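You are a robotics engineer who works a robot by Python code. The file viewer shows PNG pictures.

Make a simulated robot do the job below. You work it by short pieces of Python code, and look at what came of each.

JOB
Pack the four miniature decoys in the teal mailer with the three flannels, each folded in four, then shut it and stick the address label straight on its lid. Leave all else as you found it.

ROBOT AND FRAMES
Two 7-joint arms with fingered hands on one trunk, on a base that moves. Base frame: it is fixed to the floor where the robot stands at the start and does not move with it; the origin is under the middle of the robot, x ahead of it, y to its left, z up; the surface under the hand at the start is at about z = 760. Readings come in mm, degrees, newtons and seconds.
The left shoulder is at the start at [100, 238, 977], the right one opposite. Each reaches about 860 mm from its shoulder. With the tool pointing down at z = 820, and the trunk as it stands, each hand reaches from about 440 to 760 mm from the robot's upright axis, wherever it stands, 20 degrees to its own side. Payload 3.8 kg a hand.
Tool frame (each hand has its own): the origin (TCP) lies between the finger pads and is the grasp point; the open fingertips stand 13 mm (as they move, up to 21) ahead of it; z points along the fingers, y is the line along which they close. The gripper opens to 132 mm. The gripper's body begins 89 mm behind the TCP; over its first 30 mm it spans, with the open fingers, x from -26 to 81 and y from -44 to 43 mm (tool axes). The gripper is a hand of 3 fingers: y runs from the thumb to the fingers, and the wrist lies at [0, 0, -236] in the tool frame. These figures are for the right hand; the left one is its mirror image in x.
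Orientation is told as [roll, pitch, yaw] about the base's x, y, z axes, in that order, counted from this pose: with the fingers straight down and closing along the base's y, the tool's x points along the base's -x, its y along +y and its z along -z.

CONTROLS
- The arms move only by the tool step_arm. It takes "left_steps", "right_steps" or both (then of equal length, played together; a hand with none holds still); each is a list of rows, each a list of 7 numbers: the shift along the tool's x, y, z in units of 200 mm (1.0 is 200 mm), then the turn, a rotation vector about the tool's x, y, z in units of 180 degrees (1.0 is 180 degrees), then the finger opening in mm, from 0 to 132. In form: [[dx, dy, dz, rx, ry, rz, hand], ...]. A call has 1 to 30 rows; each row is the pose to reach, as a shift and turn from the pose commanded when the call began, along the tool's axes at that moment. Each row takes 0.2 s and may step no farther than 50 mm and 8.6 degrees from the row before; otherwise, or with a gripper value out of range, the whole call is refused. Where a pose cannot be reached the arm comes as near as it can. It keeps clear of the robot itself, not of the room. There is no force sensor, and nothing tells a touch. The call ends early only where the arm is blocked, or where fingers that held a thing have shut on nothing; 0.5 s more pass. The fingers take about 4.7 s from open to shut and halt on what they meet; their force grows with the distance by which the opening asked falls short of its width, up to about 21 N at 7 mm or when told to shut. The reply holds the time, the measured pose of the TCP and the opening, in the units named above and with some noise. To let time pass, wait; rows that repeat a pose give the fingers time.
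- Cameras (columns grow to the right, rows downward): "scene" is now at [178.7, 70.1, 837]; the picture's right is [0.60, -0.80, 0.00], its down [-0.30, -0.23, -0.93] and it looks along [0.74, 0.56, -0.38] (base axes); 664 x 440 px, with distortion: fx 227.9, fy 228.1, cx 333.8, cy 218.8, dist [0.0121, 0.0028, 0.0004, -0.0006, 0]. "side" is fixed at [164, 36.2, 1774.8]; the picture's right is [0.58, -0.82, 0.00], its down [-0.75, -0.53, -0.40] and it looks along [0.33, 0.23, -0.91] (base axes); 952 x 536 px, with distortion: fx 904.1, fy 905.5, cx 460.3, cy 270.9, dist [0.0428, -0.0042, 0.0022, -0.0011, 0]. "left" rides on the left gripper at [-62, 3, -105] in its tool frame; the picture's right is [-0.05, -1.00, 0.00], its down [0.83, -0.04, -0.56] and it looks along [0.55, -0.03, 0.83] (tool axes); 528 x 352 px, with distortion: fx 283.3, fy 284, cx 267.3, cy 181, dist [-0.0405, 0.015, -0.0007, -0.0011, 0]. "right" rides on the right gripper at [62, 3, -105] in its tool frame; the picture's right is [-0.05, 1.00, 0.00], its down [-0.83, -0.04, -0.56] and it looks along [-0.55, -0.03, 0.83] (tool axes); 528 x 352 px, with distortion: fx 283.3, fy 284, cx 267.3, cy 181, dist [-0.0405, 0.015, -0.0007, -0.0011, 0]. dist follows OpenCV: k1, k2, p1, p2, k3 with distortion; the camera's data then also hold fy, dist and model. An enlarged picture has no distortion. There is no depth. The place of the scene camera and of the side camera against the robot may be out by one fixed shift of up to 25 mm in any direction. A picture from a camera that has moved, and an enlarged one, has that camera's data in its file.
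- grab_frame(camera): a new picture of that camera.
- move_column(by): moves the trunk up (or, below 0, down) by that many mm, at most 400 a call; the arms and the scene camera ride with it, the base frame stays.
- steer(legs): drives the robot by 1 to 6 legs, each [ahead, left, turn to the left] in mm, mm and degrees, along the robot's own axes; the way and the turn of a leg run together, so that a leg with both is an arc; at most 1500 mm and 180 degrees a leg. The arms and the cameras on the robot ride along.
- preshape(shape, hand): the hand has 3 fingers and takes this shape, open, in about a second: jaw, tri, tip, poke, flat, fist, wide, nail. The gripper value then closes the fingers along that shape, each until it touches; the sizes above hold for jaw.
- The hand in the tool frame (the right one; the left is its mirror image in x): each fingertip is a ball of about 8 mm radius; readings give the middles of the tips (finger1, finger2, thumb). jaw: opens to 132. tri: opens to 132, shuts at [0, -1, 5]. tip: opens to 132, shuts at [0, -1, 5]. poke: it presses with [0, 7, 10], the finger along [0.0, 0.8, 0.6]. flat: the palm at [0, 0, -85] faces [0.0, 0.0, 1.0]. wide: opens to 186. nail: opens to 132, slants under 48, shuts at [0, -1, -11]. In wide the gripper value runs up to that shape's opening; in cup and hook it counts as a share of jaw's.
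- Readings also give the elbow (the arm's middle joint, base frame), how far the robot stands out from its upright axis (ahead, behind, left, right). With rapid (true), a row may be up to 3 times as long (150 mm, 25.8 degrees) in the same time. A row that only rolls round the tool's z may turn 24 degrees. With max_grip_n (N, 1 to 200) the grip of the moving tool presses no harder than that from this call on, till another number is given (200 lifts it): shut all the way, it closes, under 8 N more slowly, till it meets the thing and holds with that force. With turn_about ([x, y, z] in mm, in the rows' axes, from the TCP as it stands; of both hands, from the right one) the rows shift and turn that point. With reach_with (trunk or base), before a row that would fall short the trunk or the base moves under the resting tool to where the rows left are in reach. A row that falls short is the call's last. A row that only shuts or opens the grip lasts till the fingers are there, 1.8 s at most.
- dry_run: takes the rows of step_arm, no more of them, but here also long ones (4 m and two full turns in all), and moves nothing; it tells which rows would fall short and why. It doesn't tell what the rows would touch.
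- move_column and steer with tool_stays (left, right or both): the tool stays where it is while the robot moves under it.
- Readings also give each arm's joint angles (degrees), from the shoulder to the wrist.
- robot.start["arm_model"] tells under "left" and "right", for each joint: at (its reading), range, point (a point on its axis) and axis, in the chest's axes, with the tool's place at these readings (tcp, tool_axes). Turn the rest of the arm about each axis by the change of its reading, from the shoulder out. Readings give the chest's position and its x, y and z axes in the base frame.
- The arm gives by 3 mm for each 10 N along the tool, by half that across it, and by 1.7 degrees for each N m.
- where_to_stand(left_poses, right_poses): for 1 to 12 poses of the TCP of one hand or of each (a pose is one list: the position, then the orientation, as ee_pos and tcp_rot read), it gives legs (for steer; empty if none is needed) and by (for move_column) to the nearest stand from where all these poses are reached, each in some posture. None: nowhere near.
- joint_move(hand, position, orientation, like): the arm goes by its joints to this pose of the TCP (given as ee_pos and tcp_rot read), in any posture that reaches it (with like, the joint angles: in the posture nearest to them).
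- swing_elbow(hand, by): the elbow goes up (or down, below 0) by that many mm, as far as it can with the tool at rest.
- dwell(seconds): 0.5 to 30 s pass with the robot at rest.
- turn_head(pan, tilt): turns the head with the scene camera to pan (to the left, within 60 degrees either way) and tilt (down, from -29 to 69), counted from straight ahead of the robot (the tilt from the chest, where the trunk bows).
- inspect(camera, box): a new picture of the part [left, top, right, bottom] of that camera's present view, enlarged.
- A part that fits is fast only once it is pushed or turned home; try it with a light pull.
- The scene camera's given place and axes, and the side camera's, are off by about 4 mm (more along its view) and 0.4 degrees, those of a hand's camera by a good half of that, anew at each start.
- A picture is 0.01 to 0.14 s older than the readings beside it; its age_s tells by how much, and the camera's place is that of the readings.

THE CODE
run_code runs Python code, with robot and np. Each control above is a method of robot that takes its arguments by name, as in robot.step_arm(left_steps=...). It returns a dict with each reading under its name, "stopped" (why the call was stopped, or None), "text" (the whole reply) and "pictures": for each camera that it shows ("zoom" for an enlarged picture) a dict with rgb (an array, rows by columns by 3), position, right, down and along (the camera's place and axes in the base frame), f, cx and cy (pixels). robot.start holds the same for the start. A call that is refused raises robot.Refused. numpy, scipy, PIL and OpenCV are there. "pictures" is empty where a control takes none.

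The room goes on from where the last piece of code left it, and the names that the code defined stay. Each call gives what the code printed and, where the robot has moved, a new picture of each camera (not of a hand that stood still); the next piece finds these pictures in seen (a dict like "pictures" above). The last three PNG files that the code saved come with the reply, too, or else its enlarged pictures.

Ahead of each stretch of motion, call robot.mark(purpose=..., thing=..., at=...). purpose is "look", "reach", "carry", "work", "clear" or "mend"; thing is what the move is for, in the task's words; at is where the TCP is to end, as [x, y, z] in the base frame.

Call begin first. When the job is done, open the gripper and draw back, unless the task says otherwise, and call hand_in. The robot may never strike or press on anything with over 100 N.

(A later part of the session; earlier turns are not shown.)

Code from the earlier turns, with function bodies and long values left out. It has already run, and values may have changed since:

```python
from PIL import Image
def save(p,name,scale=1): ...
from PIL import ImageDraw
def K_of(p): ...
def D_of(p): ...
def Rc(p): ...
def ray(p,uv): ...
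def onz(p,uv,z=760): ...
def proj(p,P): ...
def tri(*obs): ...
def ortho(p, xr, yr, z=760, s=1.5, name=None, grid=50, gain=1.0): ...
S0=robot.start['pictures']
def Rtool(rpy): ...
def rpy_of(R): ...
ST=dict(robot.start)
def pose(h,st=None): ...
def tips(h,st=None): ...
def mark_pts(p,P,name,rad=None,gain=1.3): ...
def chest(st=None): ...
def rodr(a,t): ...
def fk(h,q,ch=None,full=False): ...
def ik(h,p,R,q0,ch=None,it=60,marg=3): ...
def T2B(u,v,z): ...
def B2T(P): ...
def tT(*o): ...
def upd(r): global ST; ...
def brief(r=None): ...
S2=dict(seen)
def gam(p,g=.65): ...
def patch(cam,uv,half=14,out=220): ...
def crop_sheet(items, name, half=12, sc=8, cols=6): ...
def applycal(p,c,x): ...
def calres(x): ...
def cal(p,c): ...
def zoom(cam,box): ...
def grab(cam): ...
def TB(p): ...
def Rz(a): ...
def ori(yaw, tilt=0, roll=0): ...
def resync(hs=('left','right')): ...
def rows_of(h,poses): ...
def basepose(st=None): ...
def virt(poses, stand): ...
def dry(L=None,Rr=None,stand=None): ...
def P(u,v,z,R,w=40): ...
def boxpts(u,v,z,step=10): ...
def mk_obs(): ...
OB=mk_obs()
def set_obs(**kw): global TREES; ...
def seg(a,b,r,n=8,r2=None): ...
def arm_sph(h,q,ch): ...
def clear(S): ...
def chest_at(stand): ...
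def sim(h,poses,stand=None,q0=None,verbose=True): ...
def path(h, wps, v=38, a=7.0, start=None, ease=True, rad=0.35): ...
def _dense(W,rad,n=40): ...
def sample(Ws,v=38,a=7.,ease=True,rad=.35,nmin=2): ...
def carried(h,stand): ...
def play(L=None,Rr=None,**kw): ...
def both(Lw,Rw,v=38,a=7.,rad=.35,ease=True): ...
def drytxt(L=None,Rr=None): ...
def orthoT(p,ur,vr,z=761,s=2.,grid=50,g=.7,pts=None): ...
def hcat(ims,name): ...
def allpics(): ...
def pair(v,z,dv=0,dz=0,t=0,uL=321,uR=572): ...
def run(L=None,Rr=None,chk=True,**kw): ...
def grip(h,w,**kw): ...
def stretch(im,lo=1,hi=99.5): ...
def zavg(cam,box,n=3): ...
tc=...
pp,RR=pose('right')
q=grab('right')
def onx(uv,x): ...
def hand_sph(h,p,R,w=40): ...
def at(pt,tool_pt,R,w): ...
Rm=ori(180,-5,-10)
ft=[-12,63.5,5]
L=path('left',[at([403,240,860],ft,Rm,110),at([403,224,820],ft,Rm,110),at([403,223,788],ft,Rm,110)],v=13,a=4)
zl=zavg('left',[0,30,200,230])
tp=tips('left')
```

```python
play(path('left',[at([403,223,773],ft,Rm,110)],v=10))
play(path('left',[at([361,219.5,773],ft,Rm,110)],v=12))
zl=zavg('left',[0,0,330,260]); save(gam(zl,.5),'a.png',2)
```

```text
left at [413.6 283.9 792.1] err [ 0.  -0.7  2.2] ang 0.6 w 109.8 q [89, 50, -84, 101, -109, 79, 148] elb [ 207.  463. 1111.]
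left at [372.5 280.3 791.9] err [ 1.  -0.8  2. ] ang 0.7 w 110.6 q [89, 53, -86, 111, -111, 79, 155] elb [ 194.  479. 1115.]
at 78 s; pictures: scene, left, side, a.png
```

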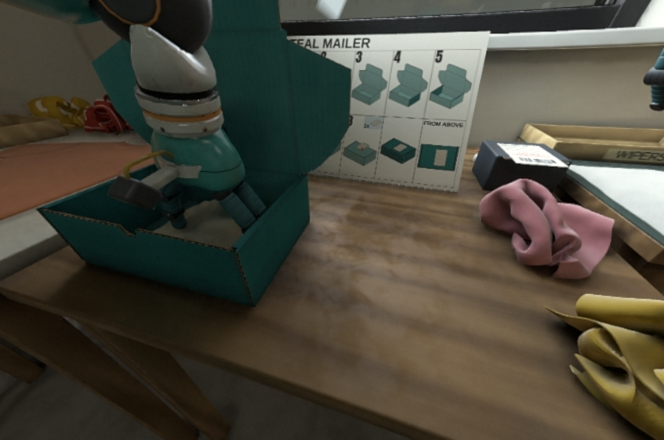

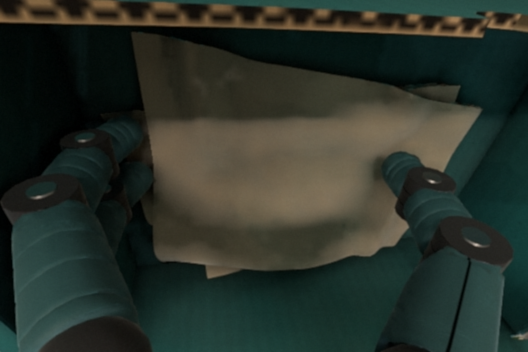

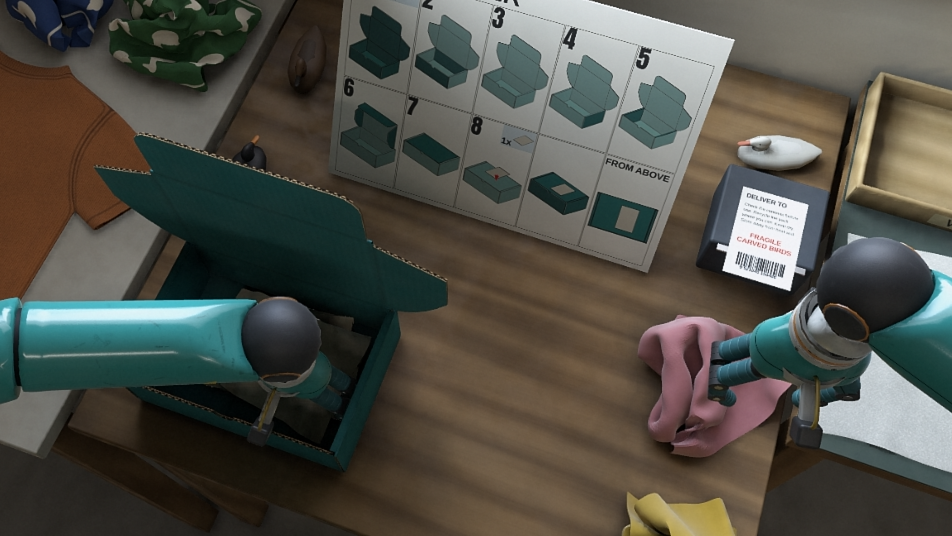

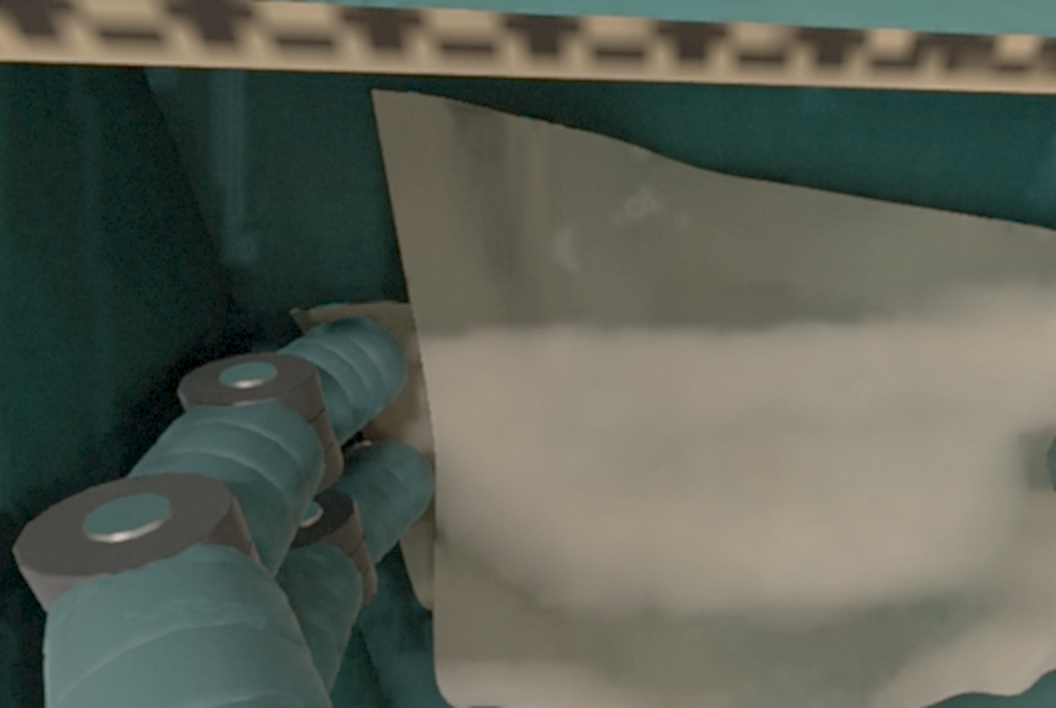

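```python
robot.mark(purpose='clear',thing='beige flannel',at=list(TB([330,230,960])))
L=path('left',[P(375,288,860,ori(180,-3,-6),90),P(360,270,920,ori(165),60),P(320,215,960,ori(130),44)],v=26,a=7); run(L)
zs=zavg('side',[180,280,400,440]); zl=zavg('left',[100,0,528,250])
hcat([stretch(orthoT(zs,(300,480),(195,440),z=768,s=3.6,g=.5)),stretch(orthoT(zl,(300,480),(195,440),z=768,s=3.6,g=.5))],'a.png')
```

```text
left ikerr 0.2 head 207 qend [103.  59. -72. 123. -82.  88. 109.] {'hbox': (8, 0)}
left at [320.3 215.1 960.1] err [0.3 0.1 0.1] ang 0.2 w 44.5 q [102, 59, -71, 123, -82, 89, 110] elb [ 188.  483. 1198.]
at 81 s; pictures: scene, left, side, a.png
```

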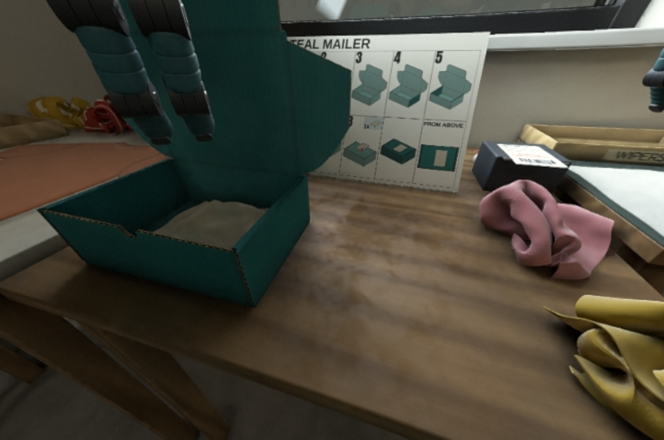

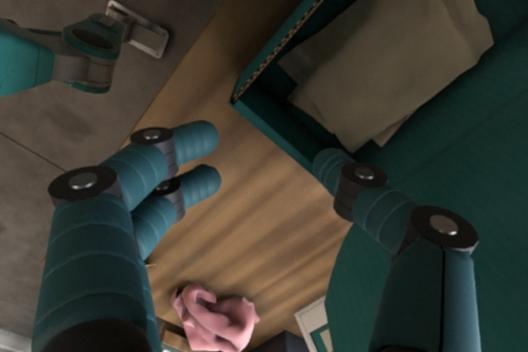

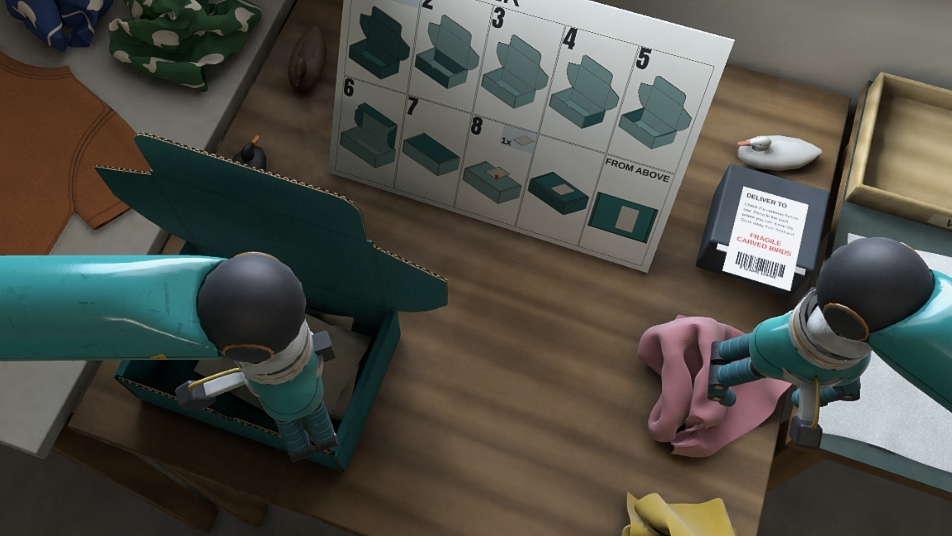

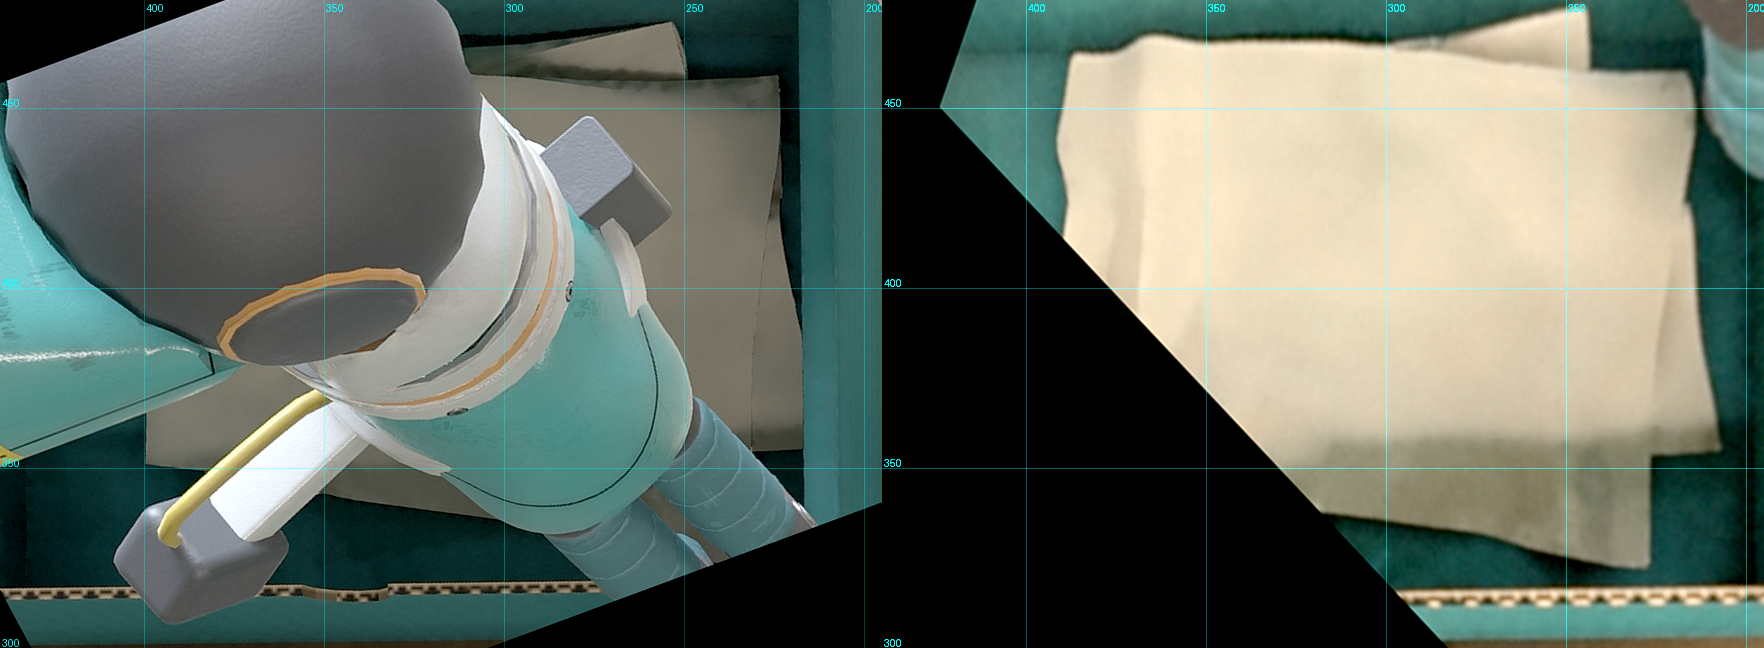

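```python
zr=zavg('right',[180,20,380,210]); save(gam(zr,.8),'a.png',2.2)
zq=zavg('scene',[470,165,630,290]); save(gam(zq,.8),'b.png',1.7)
zl=zavg('left',[150,265,280,352]); save(gam(zl,.8),'c.png',2)
```

```text
at 81 s; pictures: a.png, b.png, c.png
```

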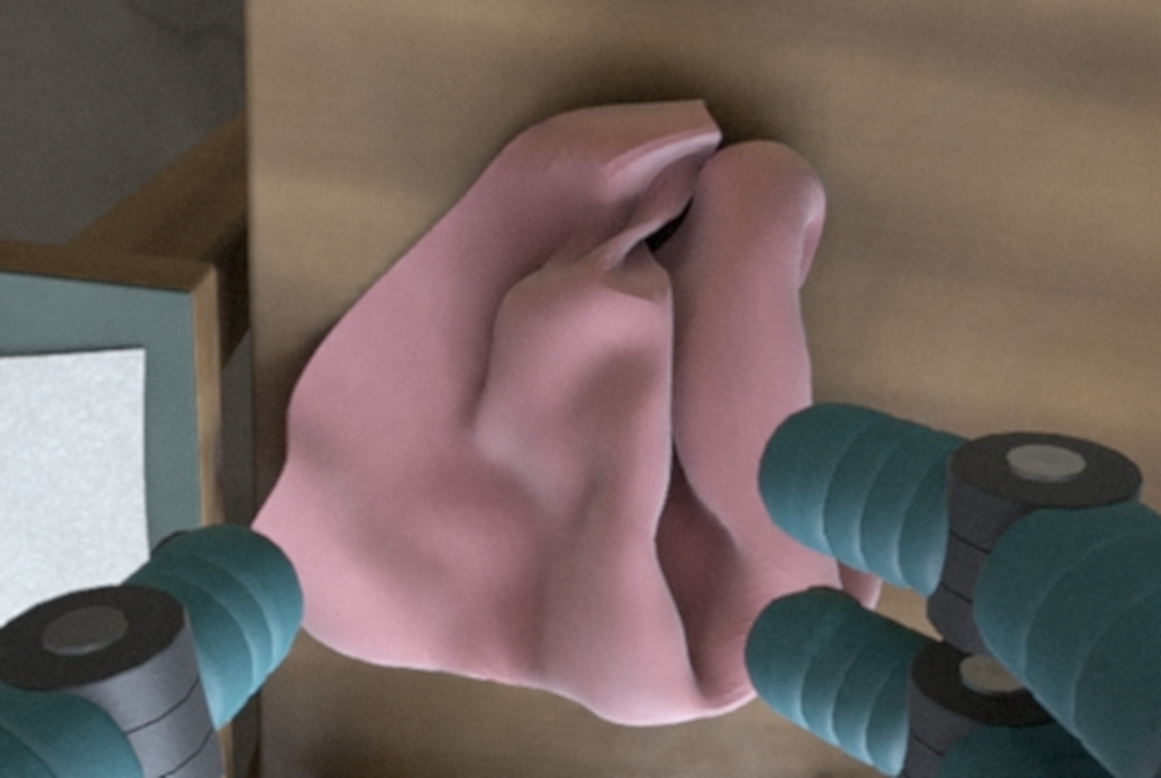

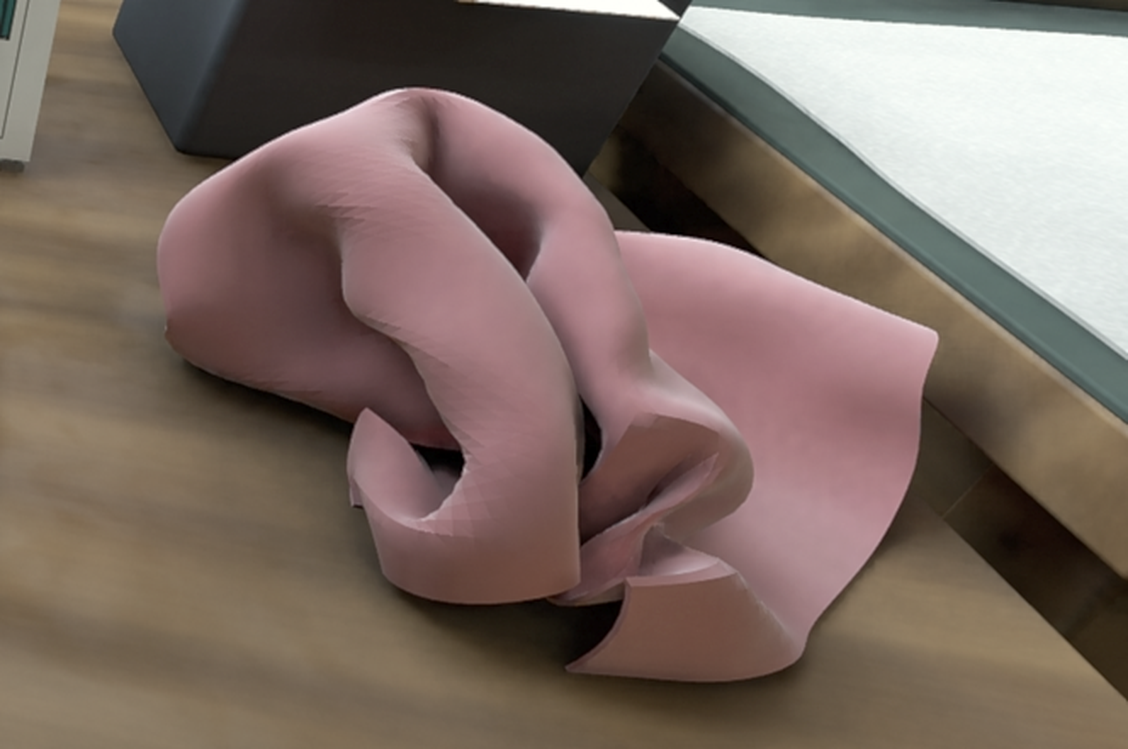

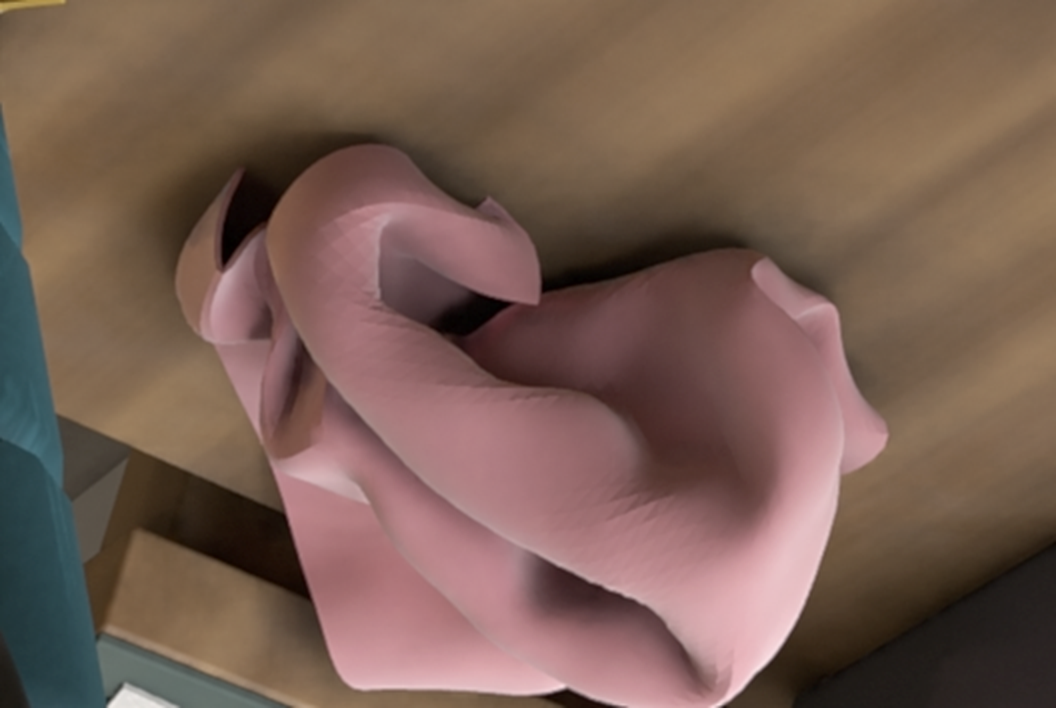

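```python
def d_(uv,k): return (uv[0]/k,uv[1]/k)
print('corner1',tT((zq,d_((567,668),1.7)),(zr,d_((700,100),2.2)),(zl,d_((240,170),2))))
print('ridge0',tT((zq,d_((628,582),1.7)),(zr,d_((721,135),2.2)),(zl,d_((220,268),2))))
print('ridge1',tT((zq,d_((735,572),1.7)),(zr,d_((605,168),2.2)),(zl,d_((205,340),2))))
print('base',tT((zq,d_((802,650),1.7)),(zr,d_((525,130),2.2))))
print('pleat0',tT((zq,d_((555,600),1.7)),(zl,d_((265,225),2))))
print('pleat1',tT((zq,d_((718,457),1.7)),(zr,d_((607,265),2.2))))
print('pleat2',tT((zq,d_((640,412),1.7)),(zr,d_((668,290),2.2))))
print('roll',tT((zq,d_((578,585),1.7)),(zr,d_((720,150),2.2))))
print('corner2',tT((zq,d_((350,505),1.7)),(zl,d_((490,198),2))))
print('c2top',tT((zq,d_((367,408),1.7)),(zl,d_((540,302),2))))
zy=zavg('scene',[500,270,664,440]); save(gam(zy,.7),'a.png',1.7)
zy2=zavg('side',[600,460,760,536]); save(gam(zy2,.7),'b.png',1)
zp=zavg('side',[630,390,750,470]); save(gam(zp,.7),'c.png',1)
```

```text
corner1 (array([ 451., -141.,  765.]), [4.9, 1.6, 4.7])
ridge0 (array([ 453., -140.,  789.]), [4.0, 2.9, 4.5])
ridge1 (array([ 464., -164.,  788.]), [4.6, 1.9, 4.6])
base (array([ 464., -182.,  767.]), [0.3, 0.3])
pleat0 (array([ 451., -128.,  783.]), [4.3, 4.3])
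pleat1 (array([ 485., -160.,  798.]), [0.1, 0.1])
pleat2 (array([ 488., -146.,  803.]), [0.8, 0.8])
roll (array([ 461., -136.,  776.]), [0.0, 0.0])
corner2 (array([ 490., -108.,  769.]), [3.9, 3.9])
c2top (array([ 508., -110.,  785.]), [3.6, 3.6])
at 81 s; pictures: a.png, b.png, c.png
```

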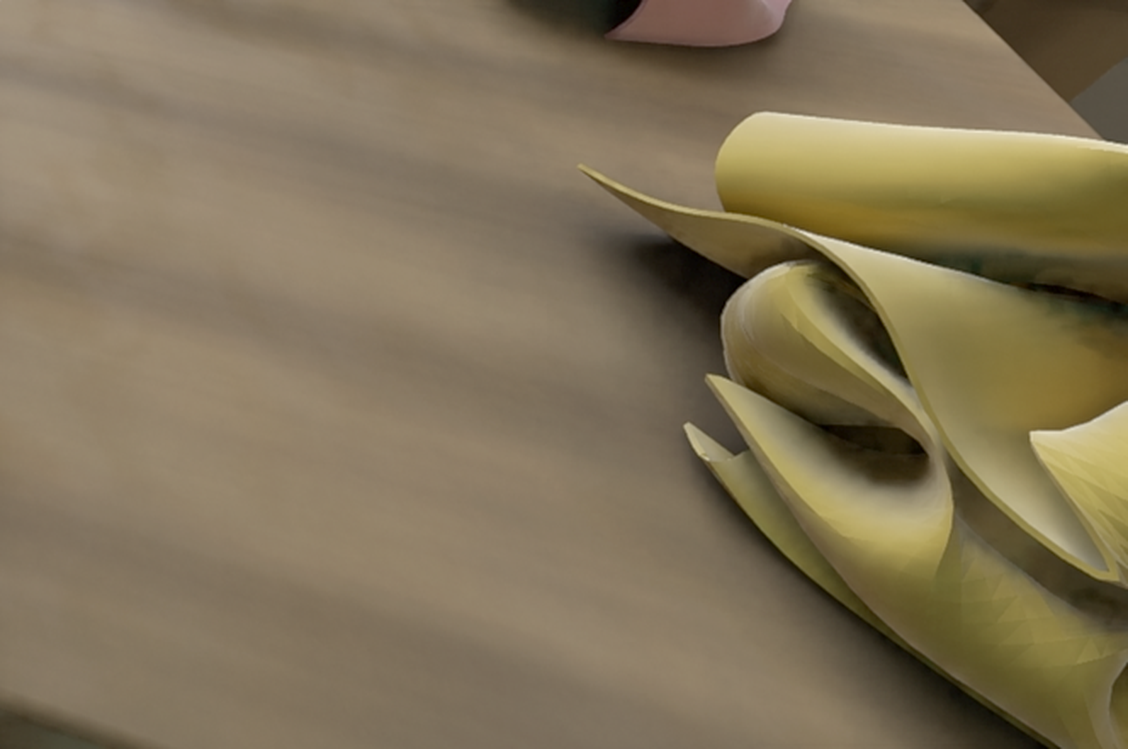

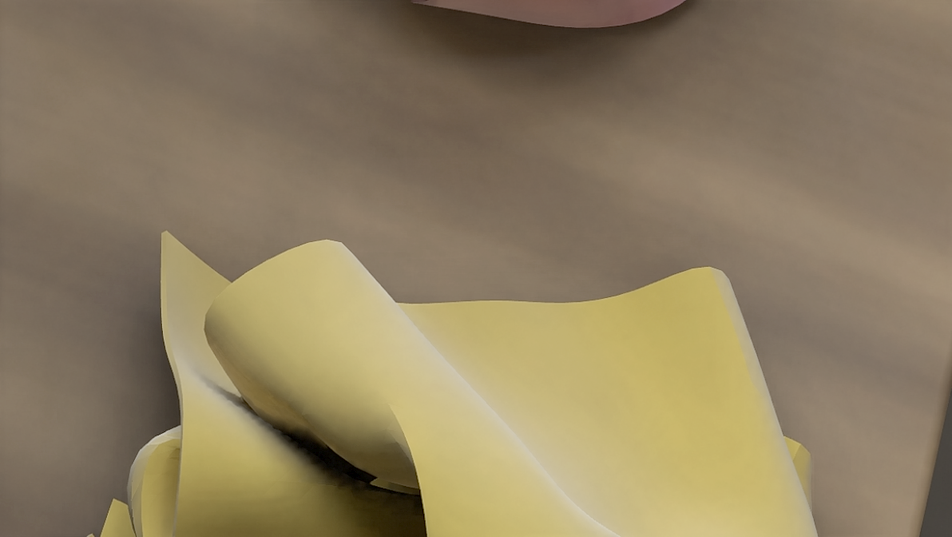

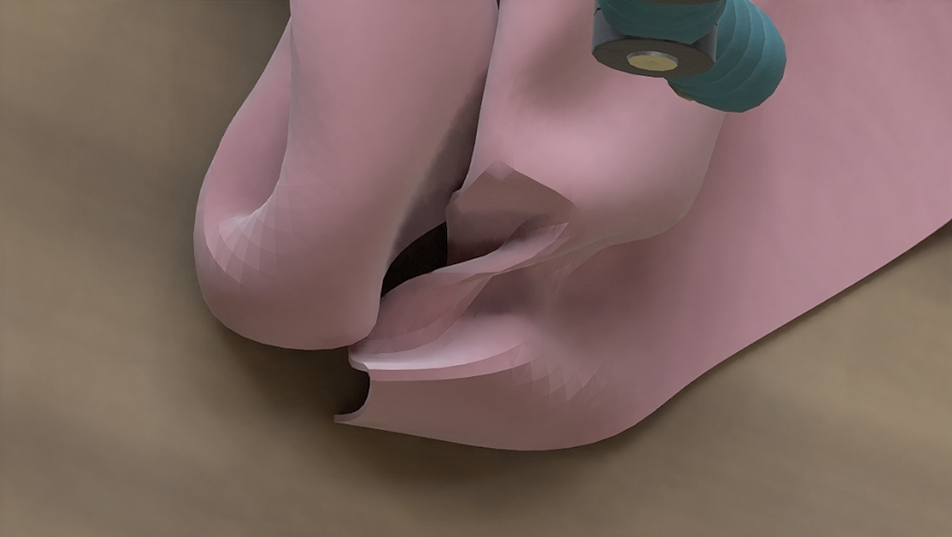

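```python
c2=lambda S,k: cal(S[k],k)
print('Y1',tT((zy,d_((580,167),1.7)),(zy2,(165,232)),(c2(S0,'right'),(233,27))))
print('far flap',tT((zy2,(710,268)),(c2(S2,'right'),(195,52)),(c2(S0,'right'),(168,80))))
print('roll tip',tT((zy2,(335,240)),(zy,d_((762,113),1.7)),(c2(S0,'right'),(205,41))))
print('roll left',tT((zy2,(205,322)),(zy,d_((716,165),1.7))))
print('edge',tT((zy2,(180,400)),(zy,d_((800,232),1.7))))
print('Y2',tT((zy,d_((686,425),1.7)),(zy2,(113,499))), 'Y3',tT((zy,d_((707,376),1.7)),(zy2,(113,499))))
```

```text
Y1 (array([ 393., -106.,  768.]), [0.4, 1.1, 1.2])
far flap (array([ 421., -200.,  764.]), [1.5, 2.3, 1.7])
roll tip (array([ 396., -133.,  794.]), [0.9, 1.5, 1.6])
roll left (array([ 374., -113.,  797.]), [1.7, 1.7])
edge (array([ 356., -113.,  803.]), [0.6, 0.6])
Y2 (array([ 344., -113.,  753.]), [1.9, 1.9]) Y3 (array([ 343., -110.,  769.]), [0.3, 0.3])
at 81 s; pictures: none, as the robot has not moved
```

```python
set_obs(pink=None,yellow=np.vstack([boxpts((290,370),(-215,-115),(845,845)),boxpts((370,396),(-160,-113),(800,800))]))
robot.mark(purpose='reach',thing='pink flannel',at=list(TB([453,-163,775])))
Rr=path('right',[P(458,-168,880,ori(85),22),P(453,-163,815,ori(110),22)],v=28,a=8)
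run(None,Rr)
zr=zavg('right',[150,20,400,220]); tp=tips('right'); mark_pts(zr,[t-[0,0,t[2]-zz] for t in tp for zz in (785,)],'a.png'); save(Image.open('a.png').resize((1056,704),Image.LANCZOS).__array__(),'a.png')
hcat([orthoT(zr,(410,520),(-210,-110),z=788,s=6,grid=10,pts=B2T(tp))],'b.png'); print(B2T(tp).round(1))
```

```text
right ikerr 0.3 head 355 qend [  76.   82.  -75.  120.   81.  -71. -125.] {'hyellow': (24, 13)}
right at [ 453.7 -162.6  815.1] err [0.7 0.4 0.1] ang 0.3 w 22.6 q [75, 81, -74, 120, 81, -72, -126] elb [ 350. -425. 1148.]
Traceback (most recent call last):
  File "code55", line 6, in <module>
    zr=zavg('right',[150,20,400,220]); tp=tips('right'); mark_pts(zr,[t-[0,0,t[2]-zz] for t in tp for zz in (785,)],'a.png'); save(Image.open('a.png').resize((1056,704),Image.LANCZOS).__array__(),'a.png')
                                                                                                                                   ^^^^^^^^^^^^^^^^^^^^^^^^^^^^^^^^^^^^^^^^^^^^^^^^^^^^^^^^^^^^^^
AttributeError: 'Image' object has no attribute '__array__'
at 84 s; pictures: scene, right, side, a.png
```

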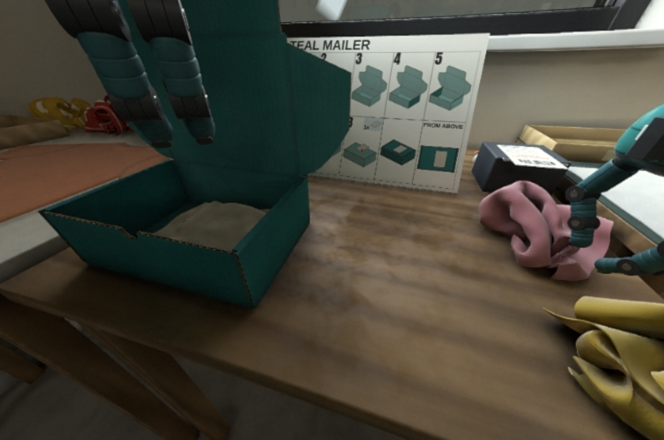

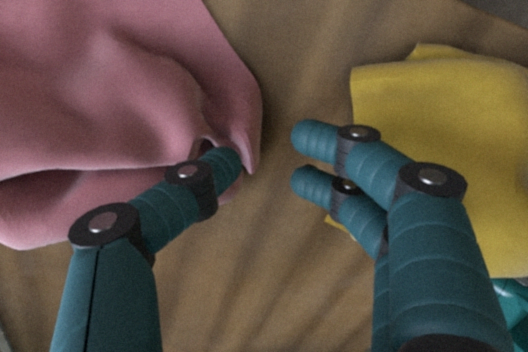

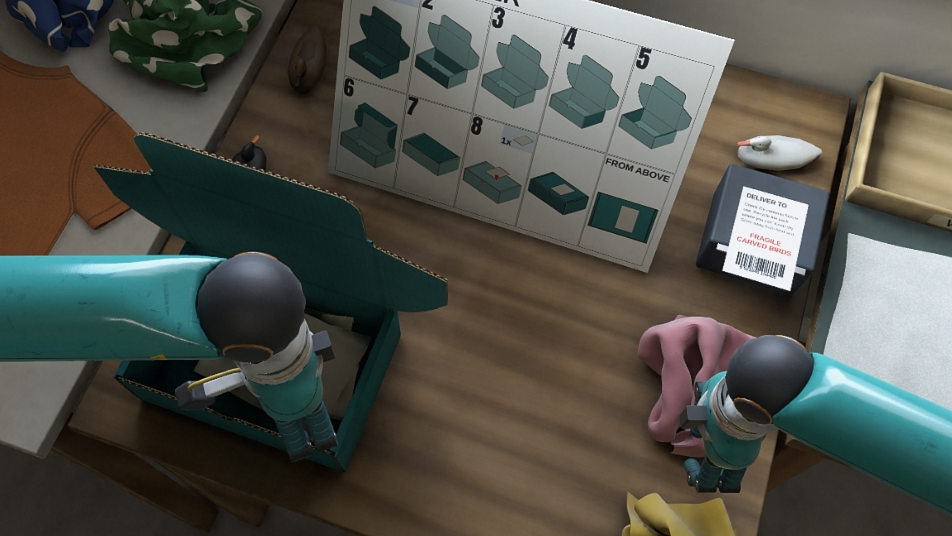

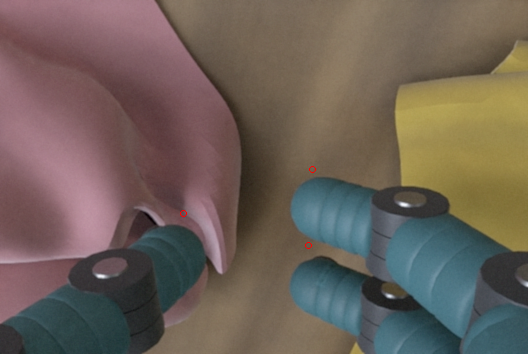

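```python
def show(p,name,P3=None,scale=2,g=.7):
    I=Image.fromarray(gam(p,g)).resize((int(p['rgb'].shape[1]*scale),int(p['rgb'].shape[0]*scale)),Image.LANCZOS); d=ImageDraw.Draw(I)
    if P3 is not None:
        for uv in (proj(p,P3)+.5)*scale: d.ellipse([uv[0]-4,uv[1]-4,uv[0]+4,uv[1]+4],outline=(255,0,0))
    if name: I.save(name)
    return I
play(None,path('right',[P(454.5,-160,790,ori(110),22),P(454.5,-159,774,ori(110),22)],v=13))
a=show(zoom('right',[170,60,370,220]),None,scale=1.2)
robot.mark(purpose='work',thing='pink flannel, spread',at=list(TB([450,-150,830])))
grip('right',0)
b=show(zoom('right',[170,60,370,220]),None,scale=1.2)
play(None,path('right',[P(452,-158,800,ori(110),0),P(448,-150,835,ori(105),0)],v=16)); print(ST['right_fingertips'])
c=show(zoom('right',[170,60,370,220]),None,scale=1.2); hcat([a,b,c],'a.png')
show(zoom('scene',[470,165,664,310]),'b.png',scale=1.5)
```

```text
right at [ 454.9 -159.4  774.7] err [ 0.4 -0.4  0.7] ang 0.2 w 22.6 q [73, 77, -78, 116, 77, -68, -125] elb [ 357. -416. 1128.]
right grip 0.0 [[11.6, 1.0, 4.0], [-12.2, -0.8, 4.1], [-0.4, -0.7, 2.0]] err [0.  0.  0.5] t 87.3 None
right at [ 448.5 -149.9  835. ] err [0.5 0.1 0. ] ang 0.2 w 0.0 q [78, 81, -74, 122, 83, -74, -118] elb [ 354. -421. 1156.]
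[[11.5, 1.9, 3.7], [-12.2, 1.4, 3.9], [-0.4, -0.7, 2.0]]
at 89 s; pictures: scene, right, side, a.png, b.png
```

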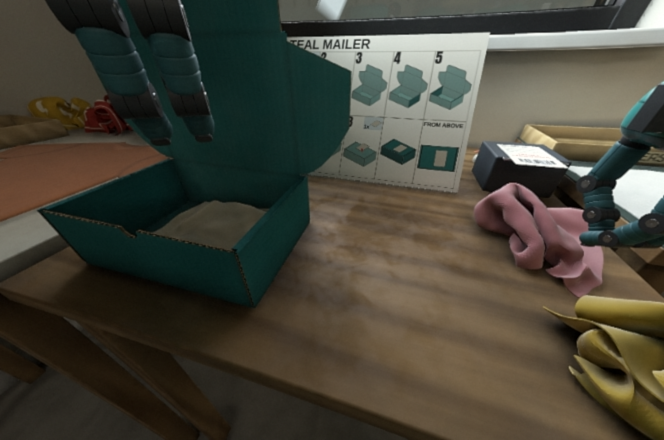

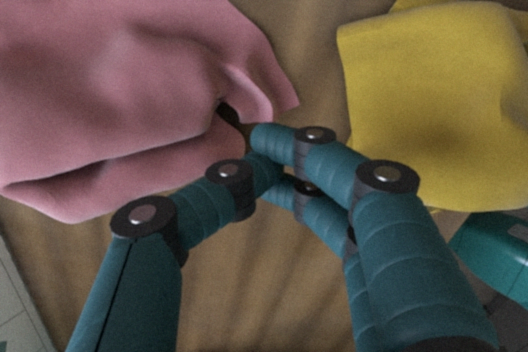

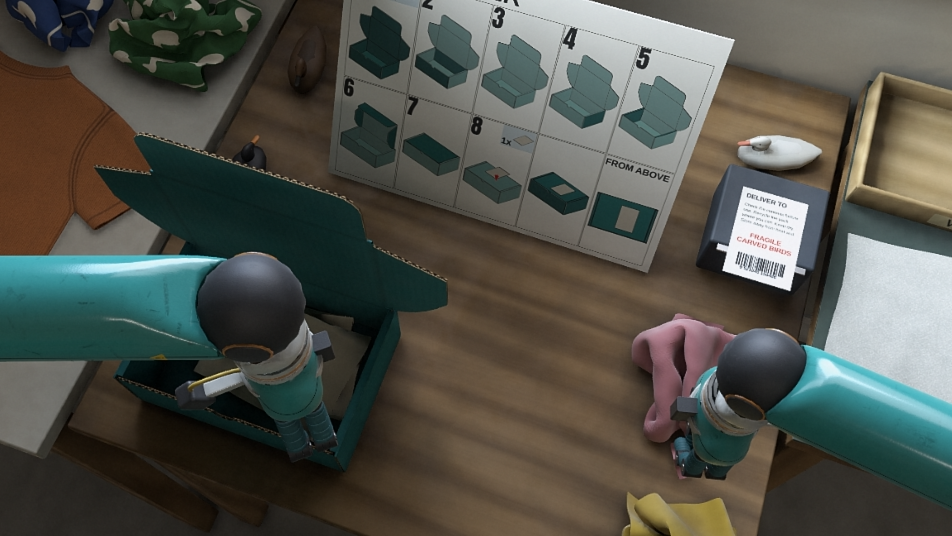

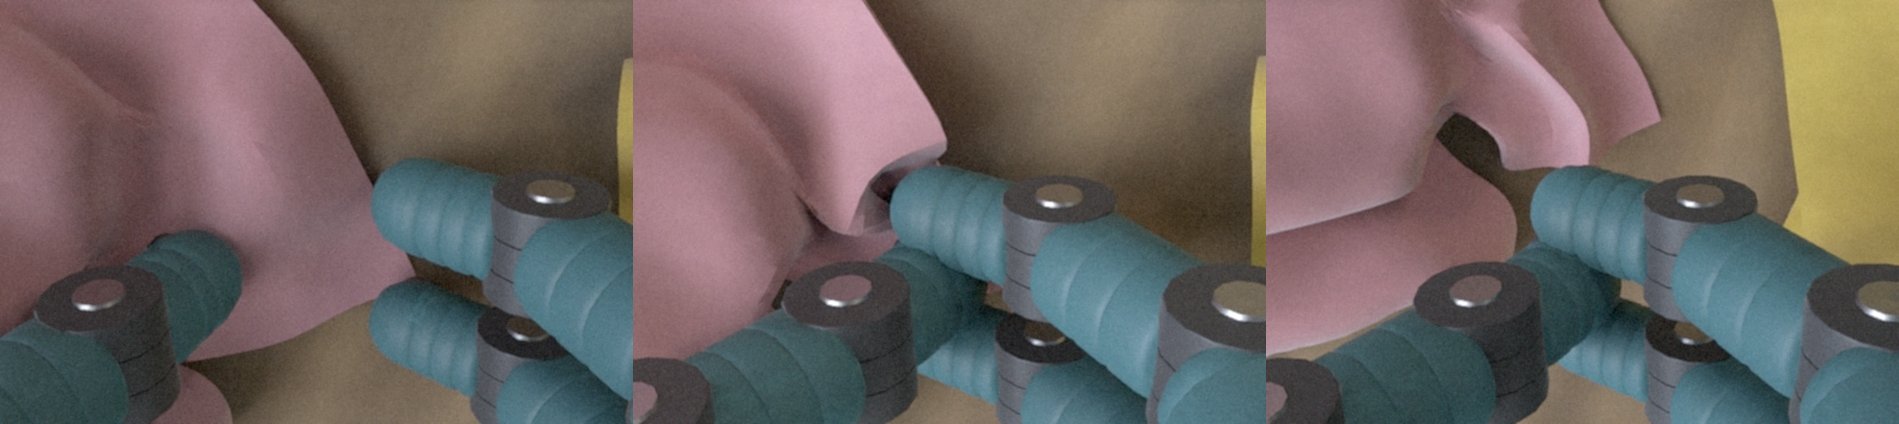

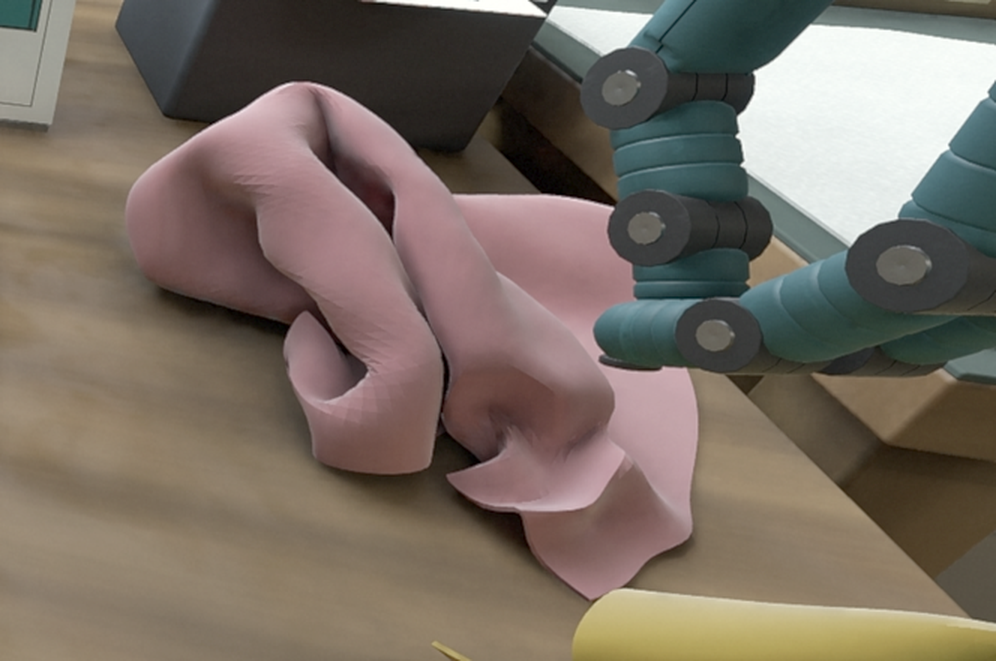

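```python
zr=zavg('right',[130,10,380,180]); zq=zavg('scene',[520,210,640,310])
show(zr,'a.png',scale=2); show(zq,'b.png',scale=1.5)
hcat([orthoT(zr,(390,520),(-230,-110),z=762,s=5,grid=10),orthoT(zq,(390,520),(-230,-110),z=762,s=5,grid=10)],'c.png')
```

```text
at 89 s; pictures: a.png, b.png, c.png
```

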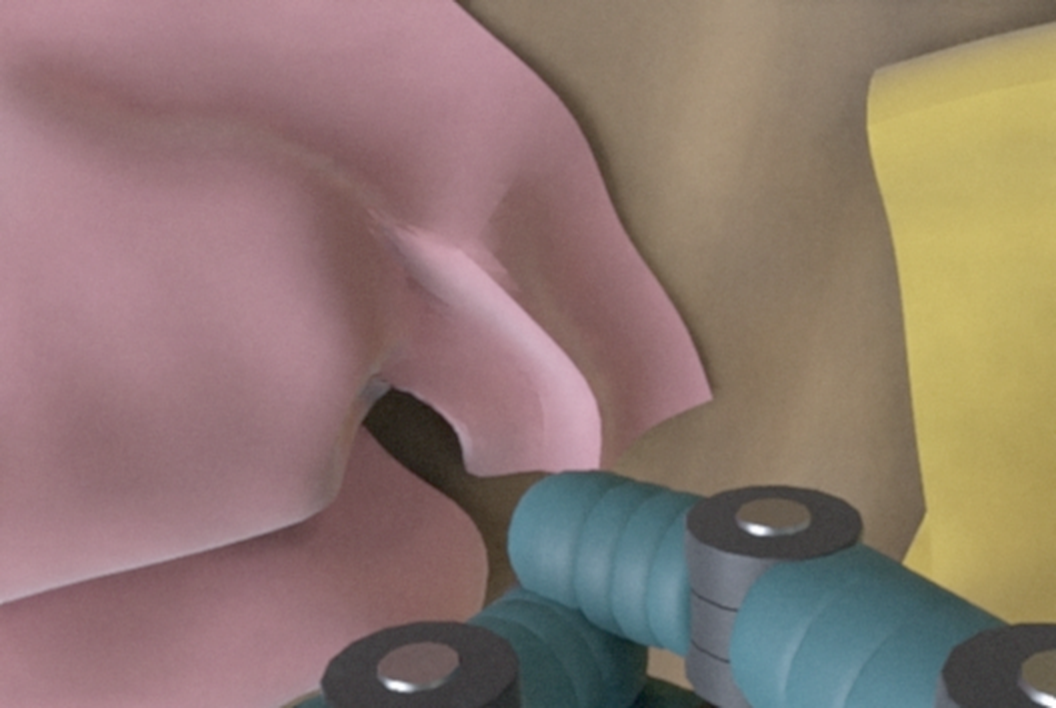

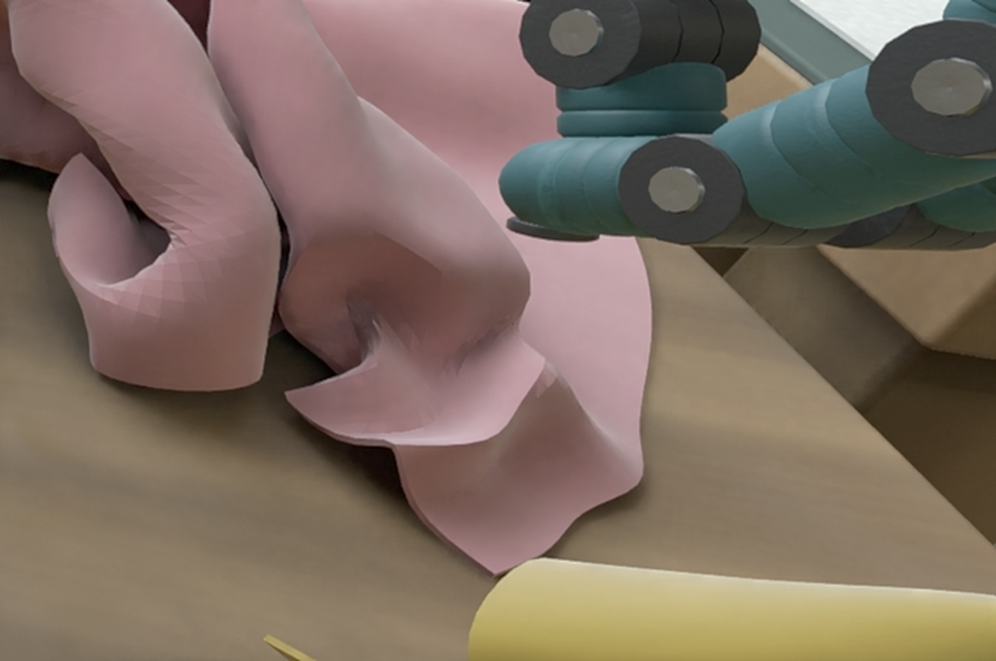

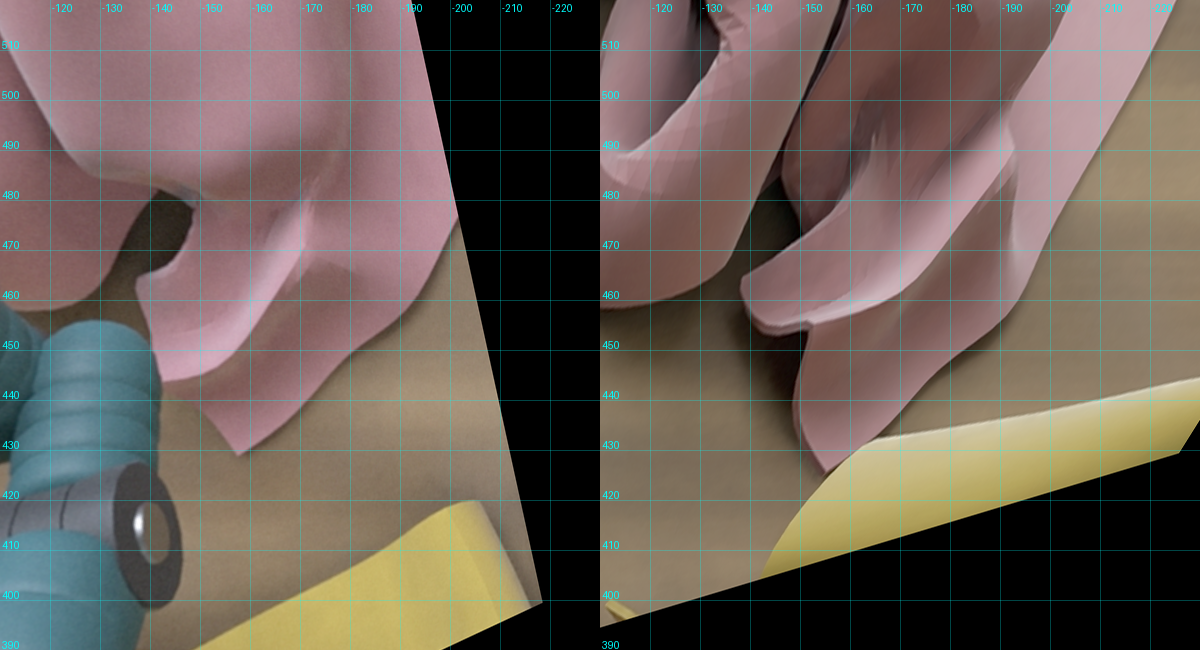

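```python
print('ridge L',tT((zr,d_((598,460),2)),(zq,d_((392,445),1.5))))
print('ridge R',tT((zr,d_((470,255),2)),(zq,d_((545,360),1.5))))
print('bump',tT((zr,d_((470,472),2)),(zq,d_((287,392),1.5))))
print('valley',tT((zr,d_((385,385),2)),(zq,d_((365,365),1.5))))
print('corner',tT((zr,d_((712,398),2)),(zq,d_((497,575),1.5))))
Rg=ori(140); cen=np.array([464,-162.5,762])
tp=np.array([TB(cen)+Rg@np.array(x) for x in([12,17,0],[-12,17,0],[0,-17,0])]); print(B2T(tp).round(1))
hcat([show(zr,None,tp,1.7),show(zq,None,tp,1.3)],'a.png')
```

```text
ridge L (array([ 445., -146.,  769.]), [1.0, 1.0])
ridge R (array([ 468., -174.,  778.]), [0.1, 0.1])
bump (array([ 464., -138.,  763.]), [0.2, 0.2])
valley (array([ 476., -152.,  766.]), [3.2, 3.2])
corner (array([ 428., -157.,  760.]), [0.5, 0.5])
[[ 462.3 -183.2  762. ]
 [ 443.9 -167.8  762. ]
 [ 474.9 -149.5  762. ]]
at 89 s; pictures: a.png
```

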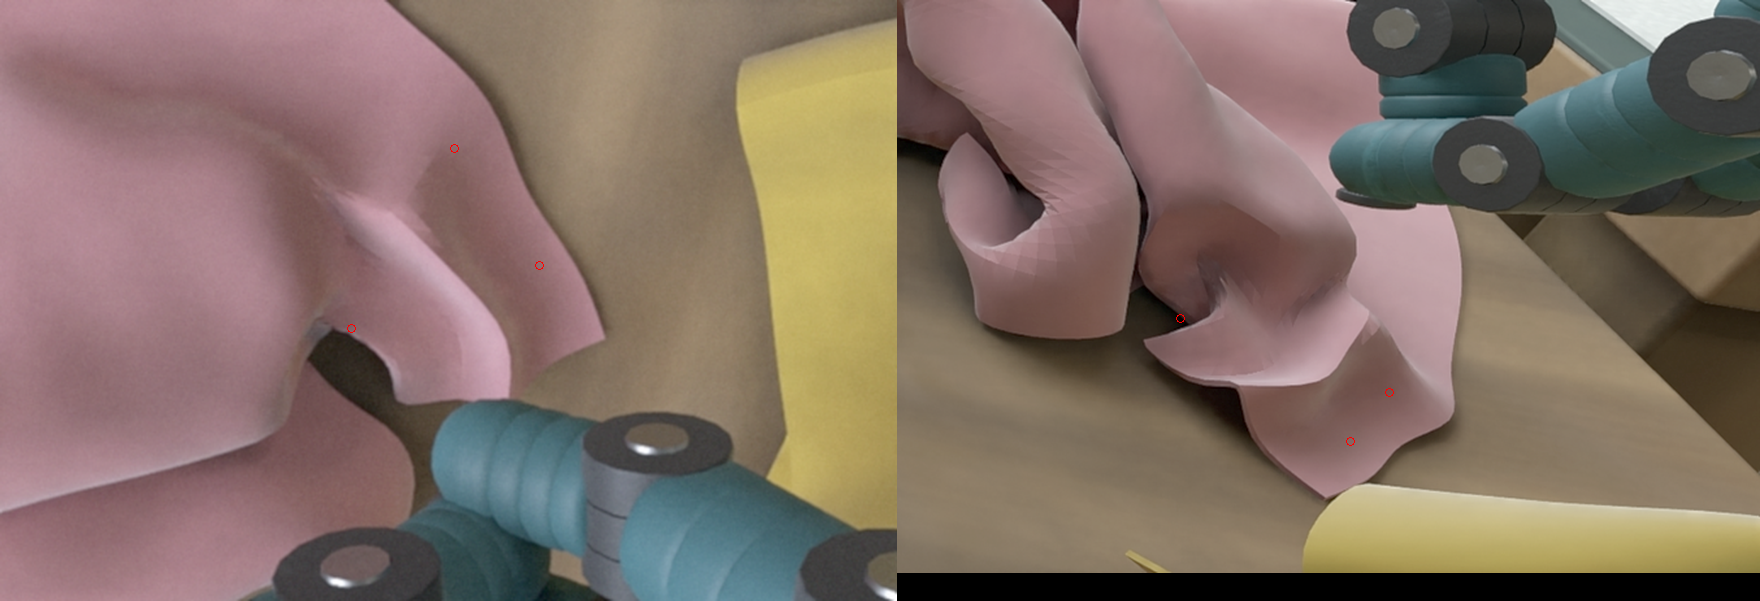

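```python
robot.mark(purpose='mend',thing='pink flannel',at=list(TB([466,-165,772])))
run(None,path('right',[P(463,-164,800,ori(131),17),P(466,-165,772,ori(132),17)],v=14,a=7))
a=show(zoom('right',[170,60,370,220]),None,scale=1.2)
grip('right',0)
b=show(zoom('right',[170,60,370,220]),None,scale=1.2); hcat([a,b],'a.png')
```

```text
right ikerr 0.3 head 347 qend [  73.   78.  -78.  114.   78.  -67. -149.] {'hyellow': (28, 2)}
right at [ 466.8 -164.1  773.8] err [0.8 0.9 1.8] ang 0.3 w 15.0 q [74, 78, -78, 114, 78, -67, -149] elb [ 357. -417. 1131.]
right grip 7.5 [[12.2, 4.5, 3.7], [-11.7, 5.7, 2.7], [-0.3, -5.5, 0.5]] err [ 0.2 -0.3  0.8] t 92.3 None
at 92 s; pictures: scene, right, side, a.png
```

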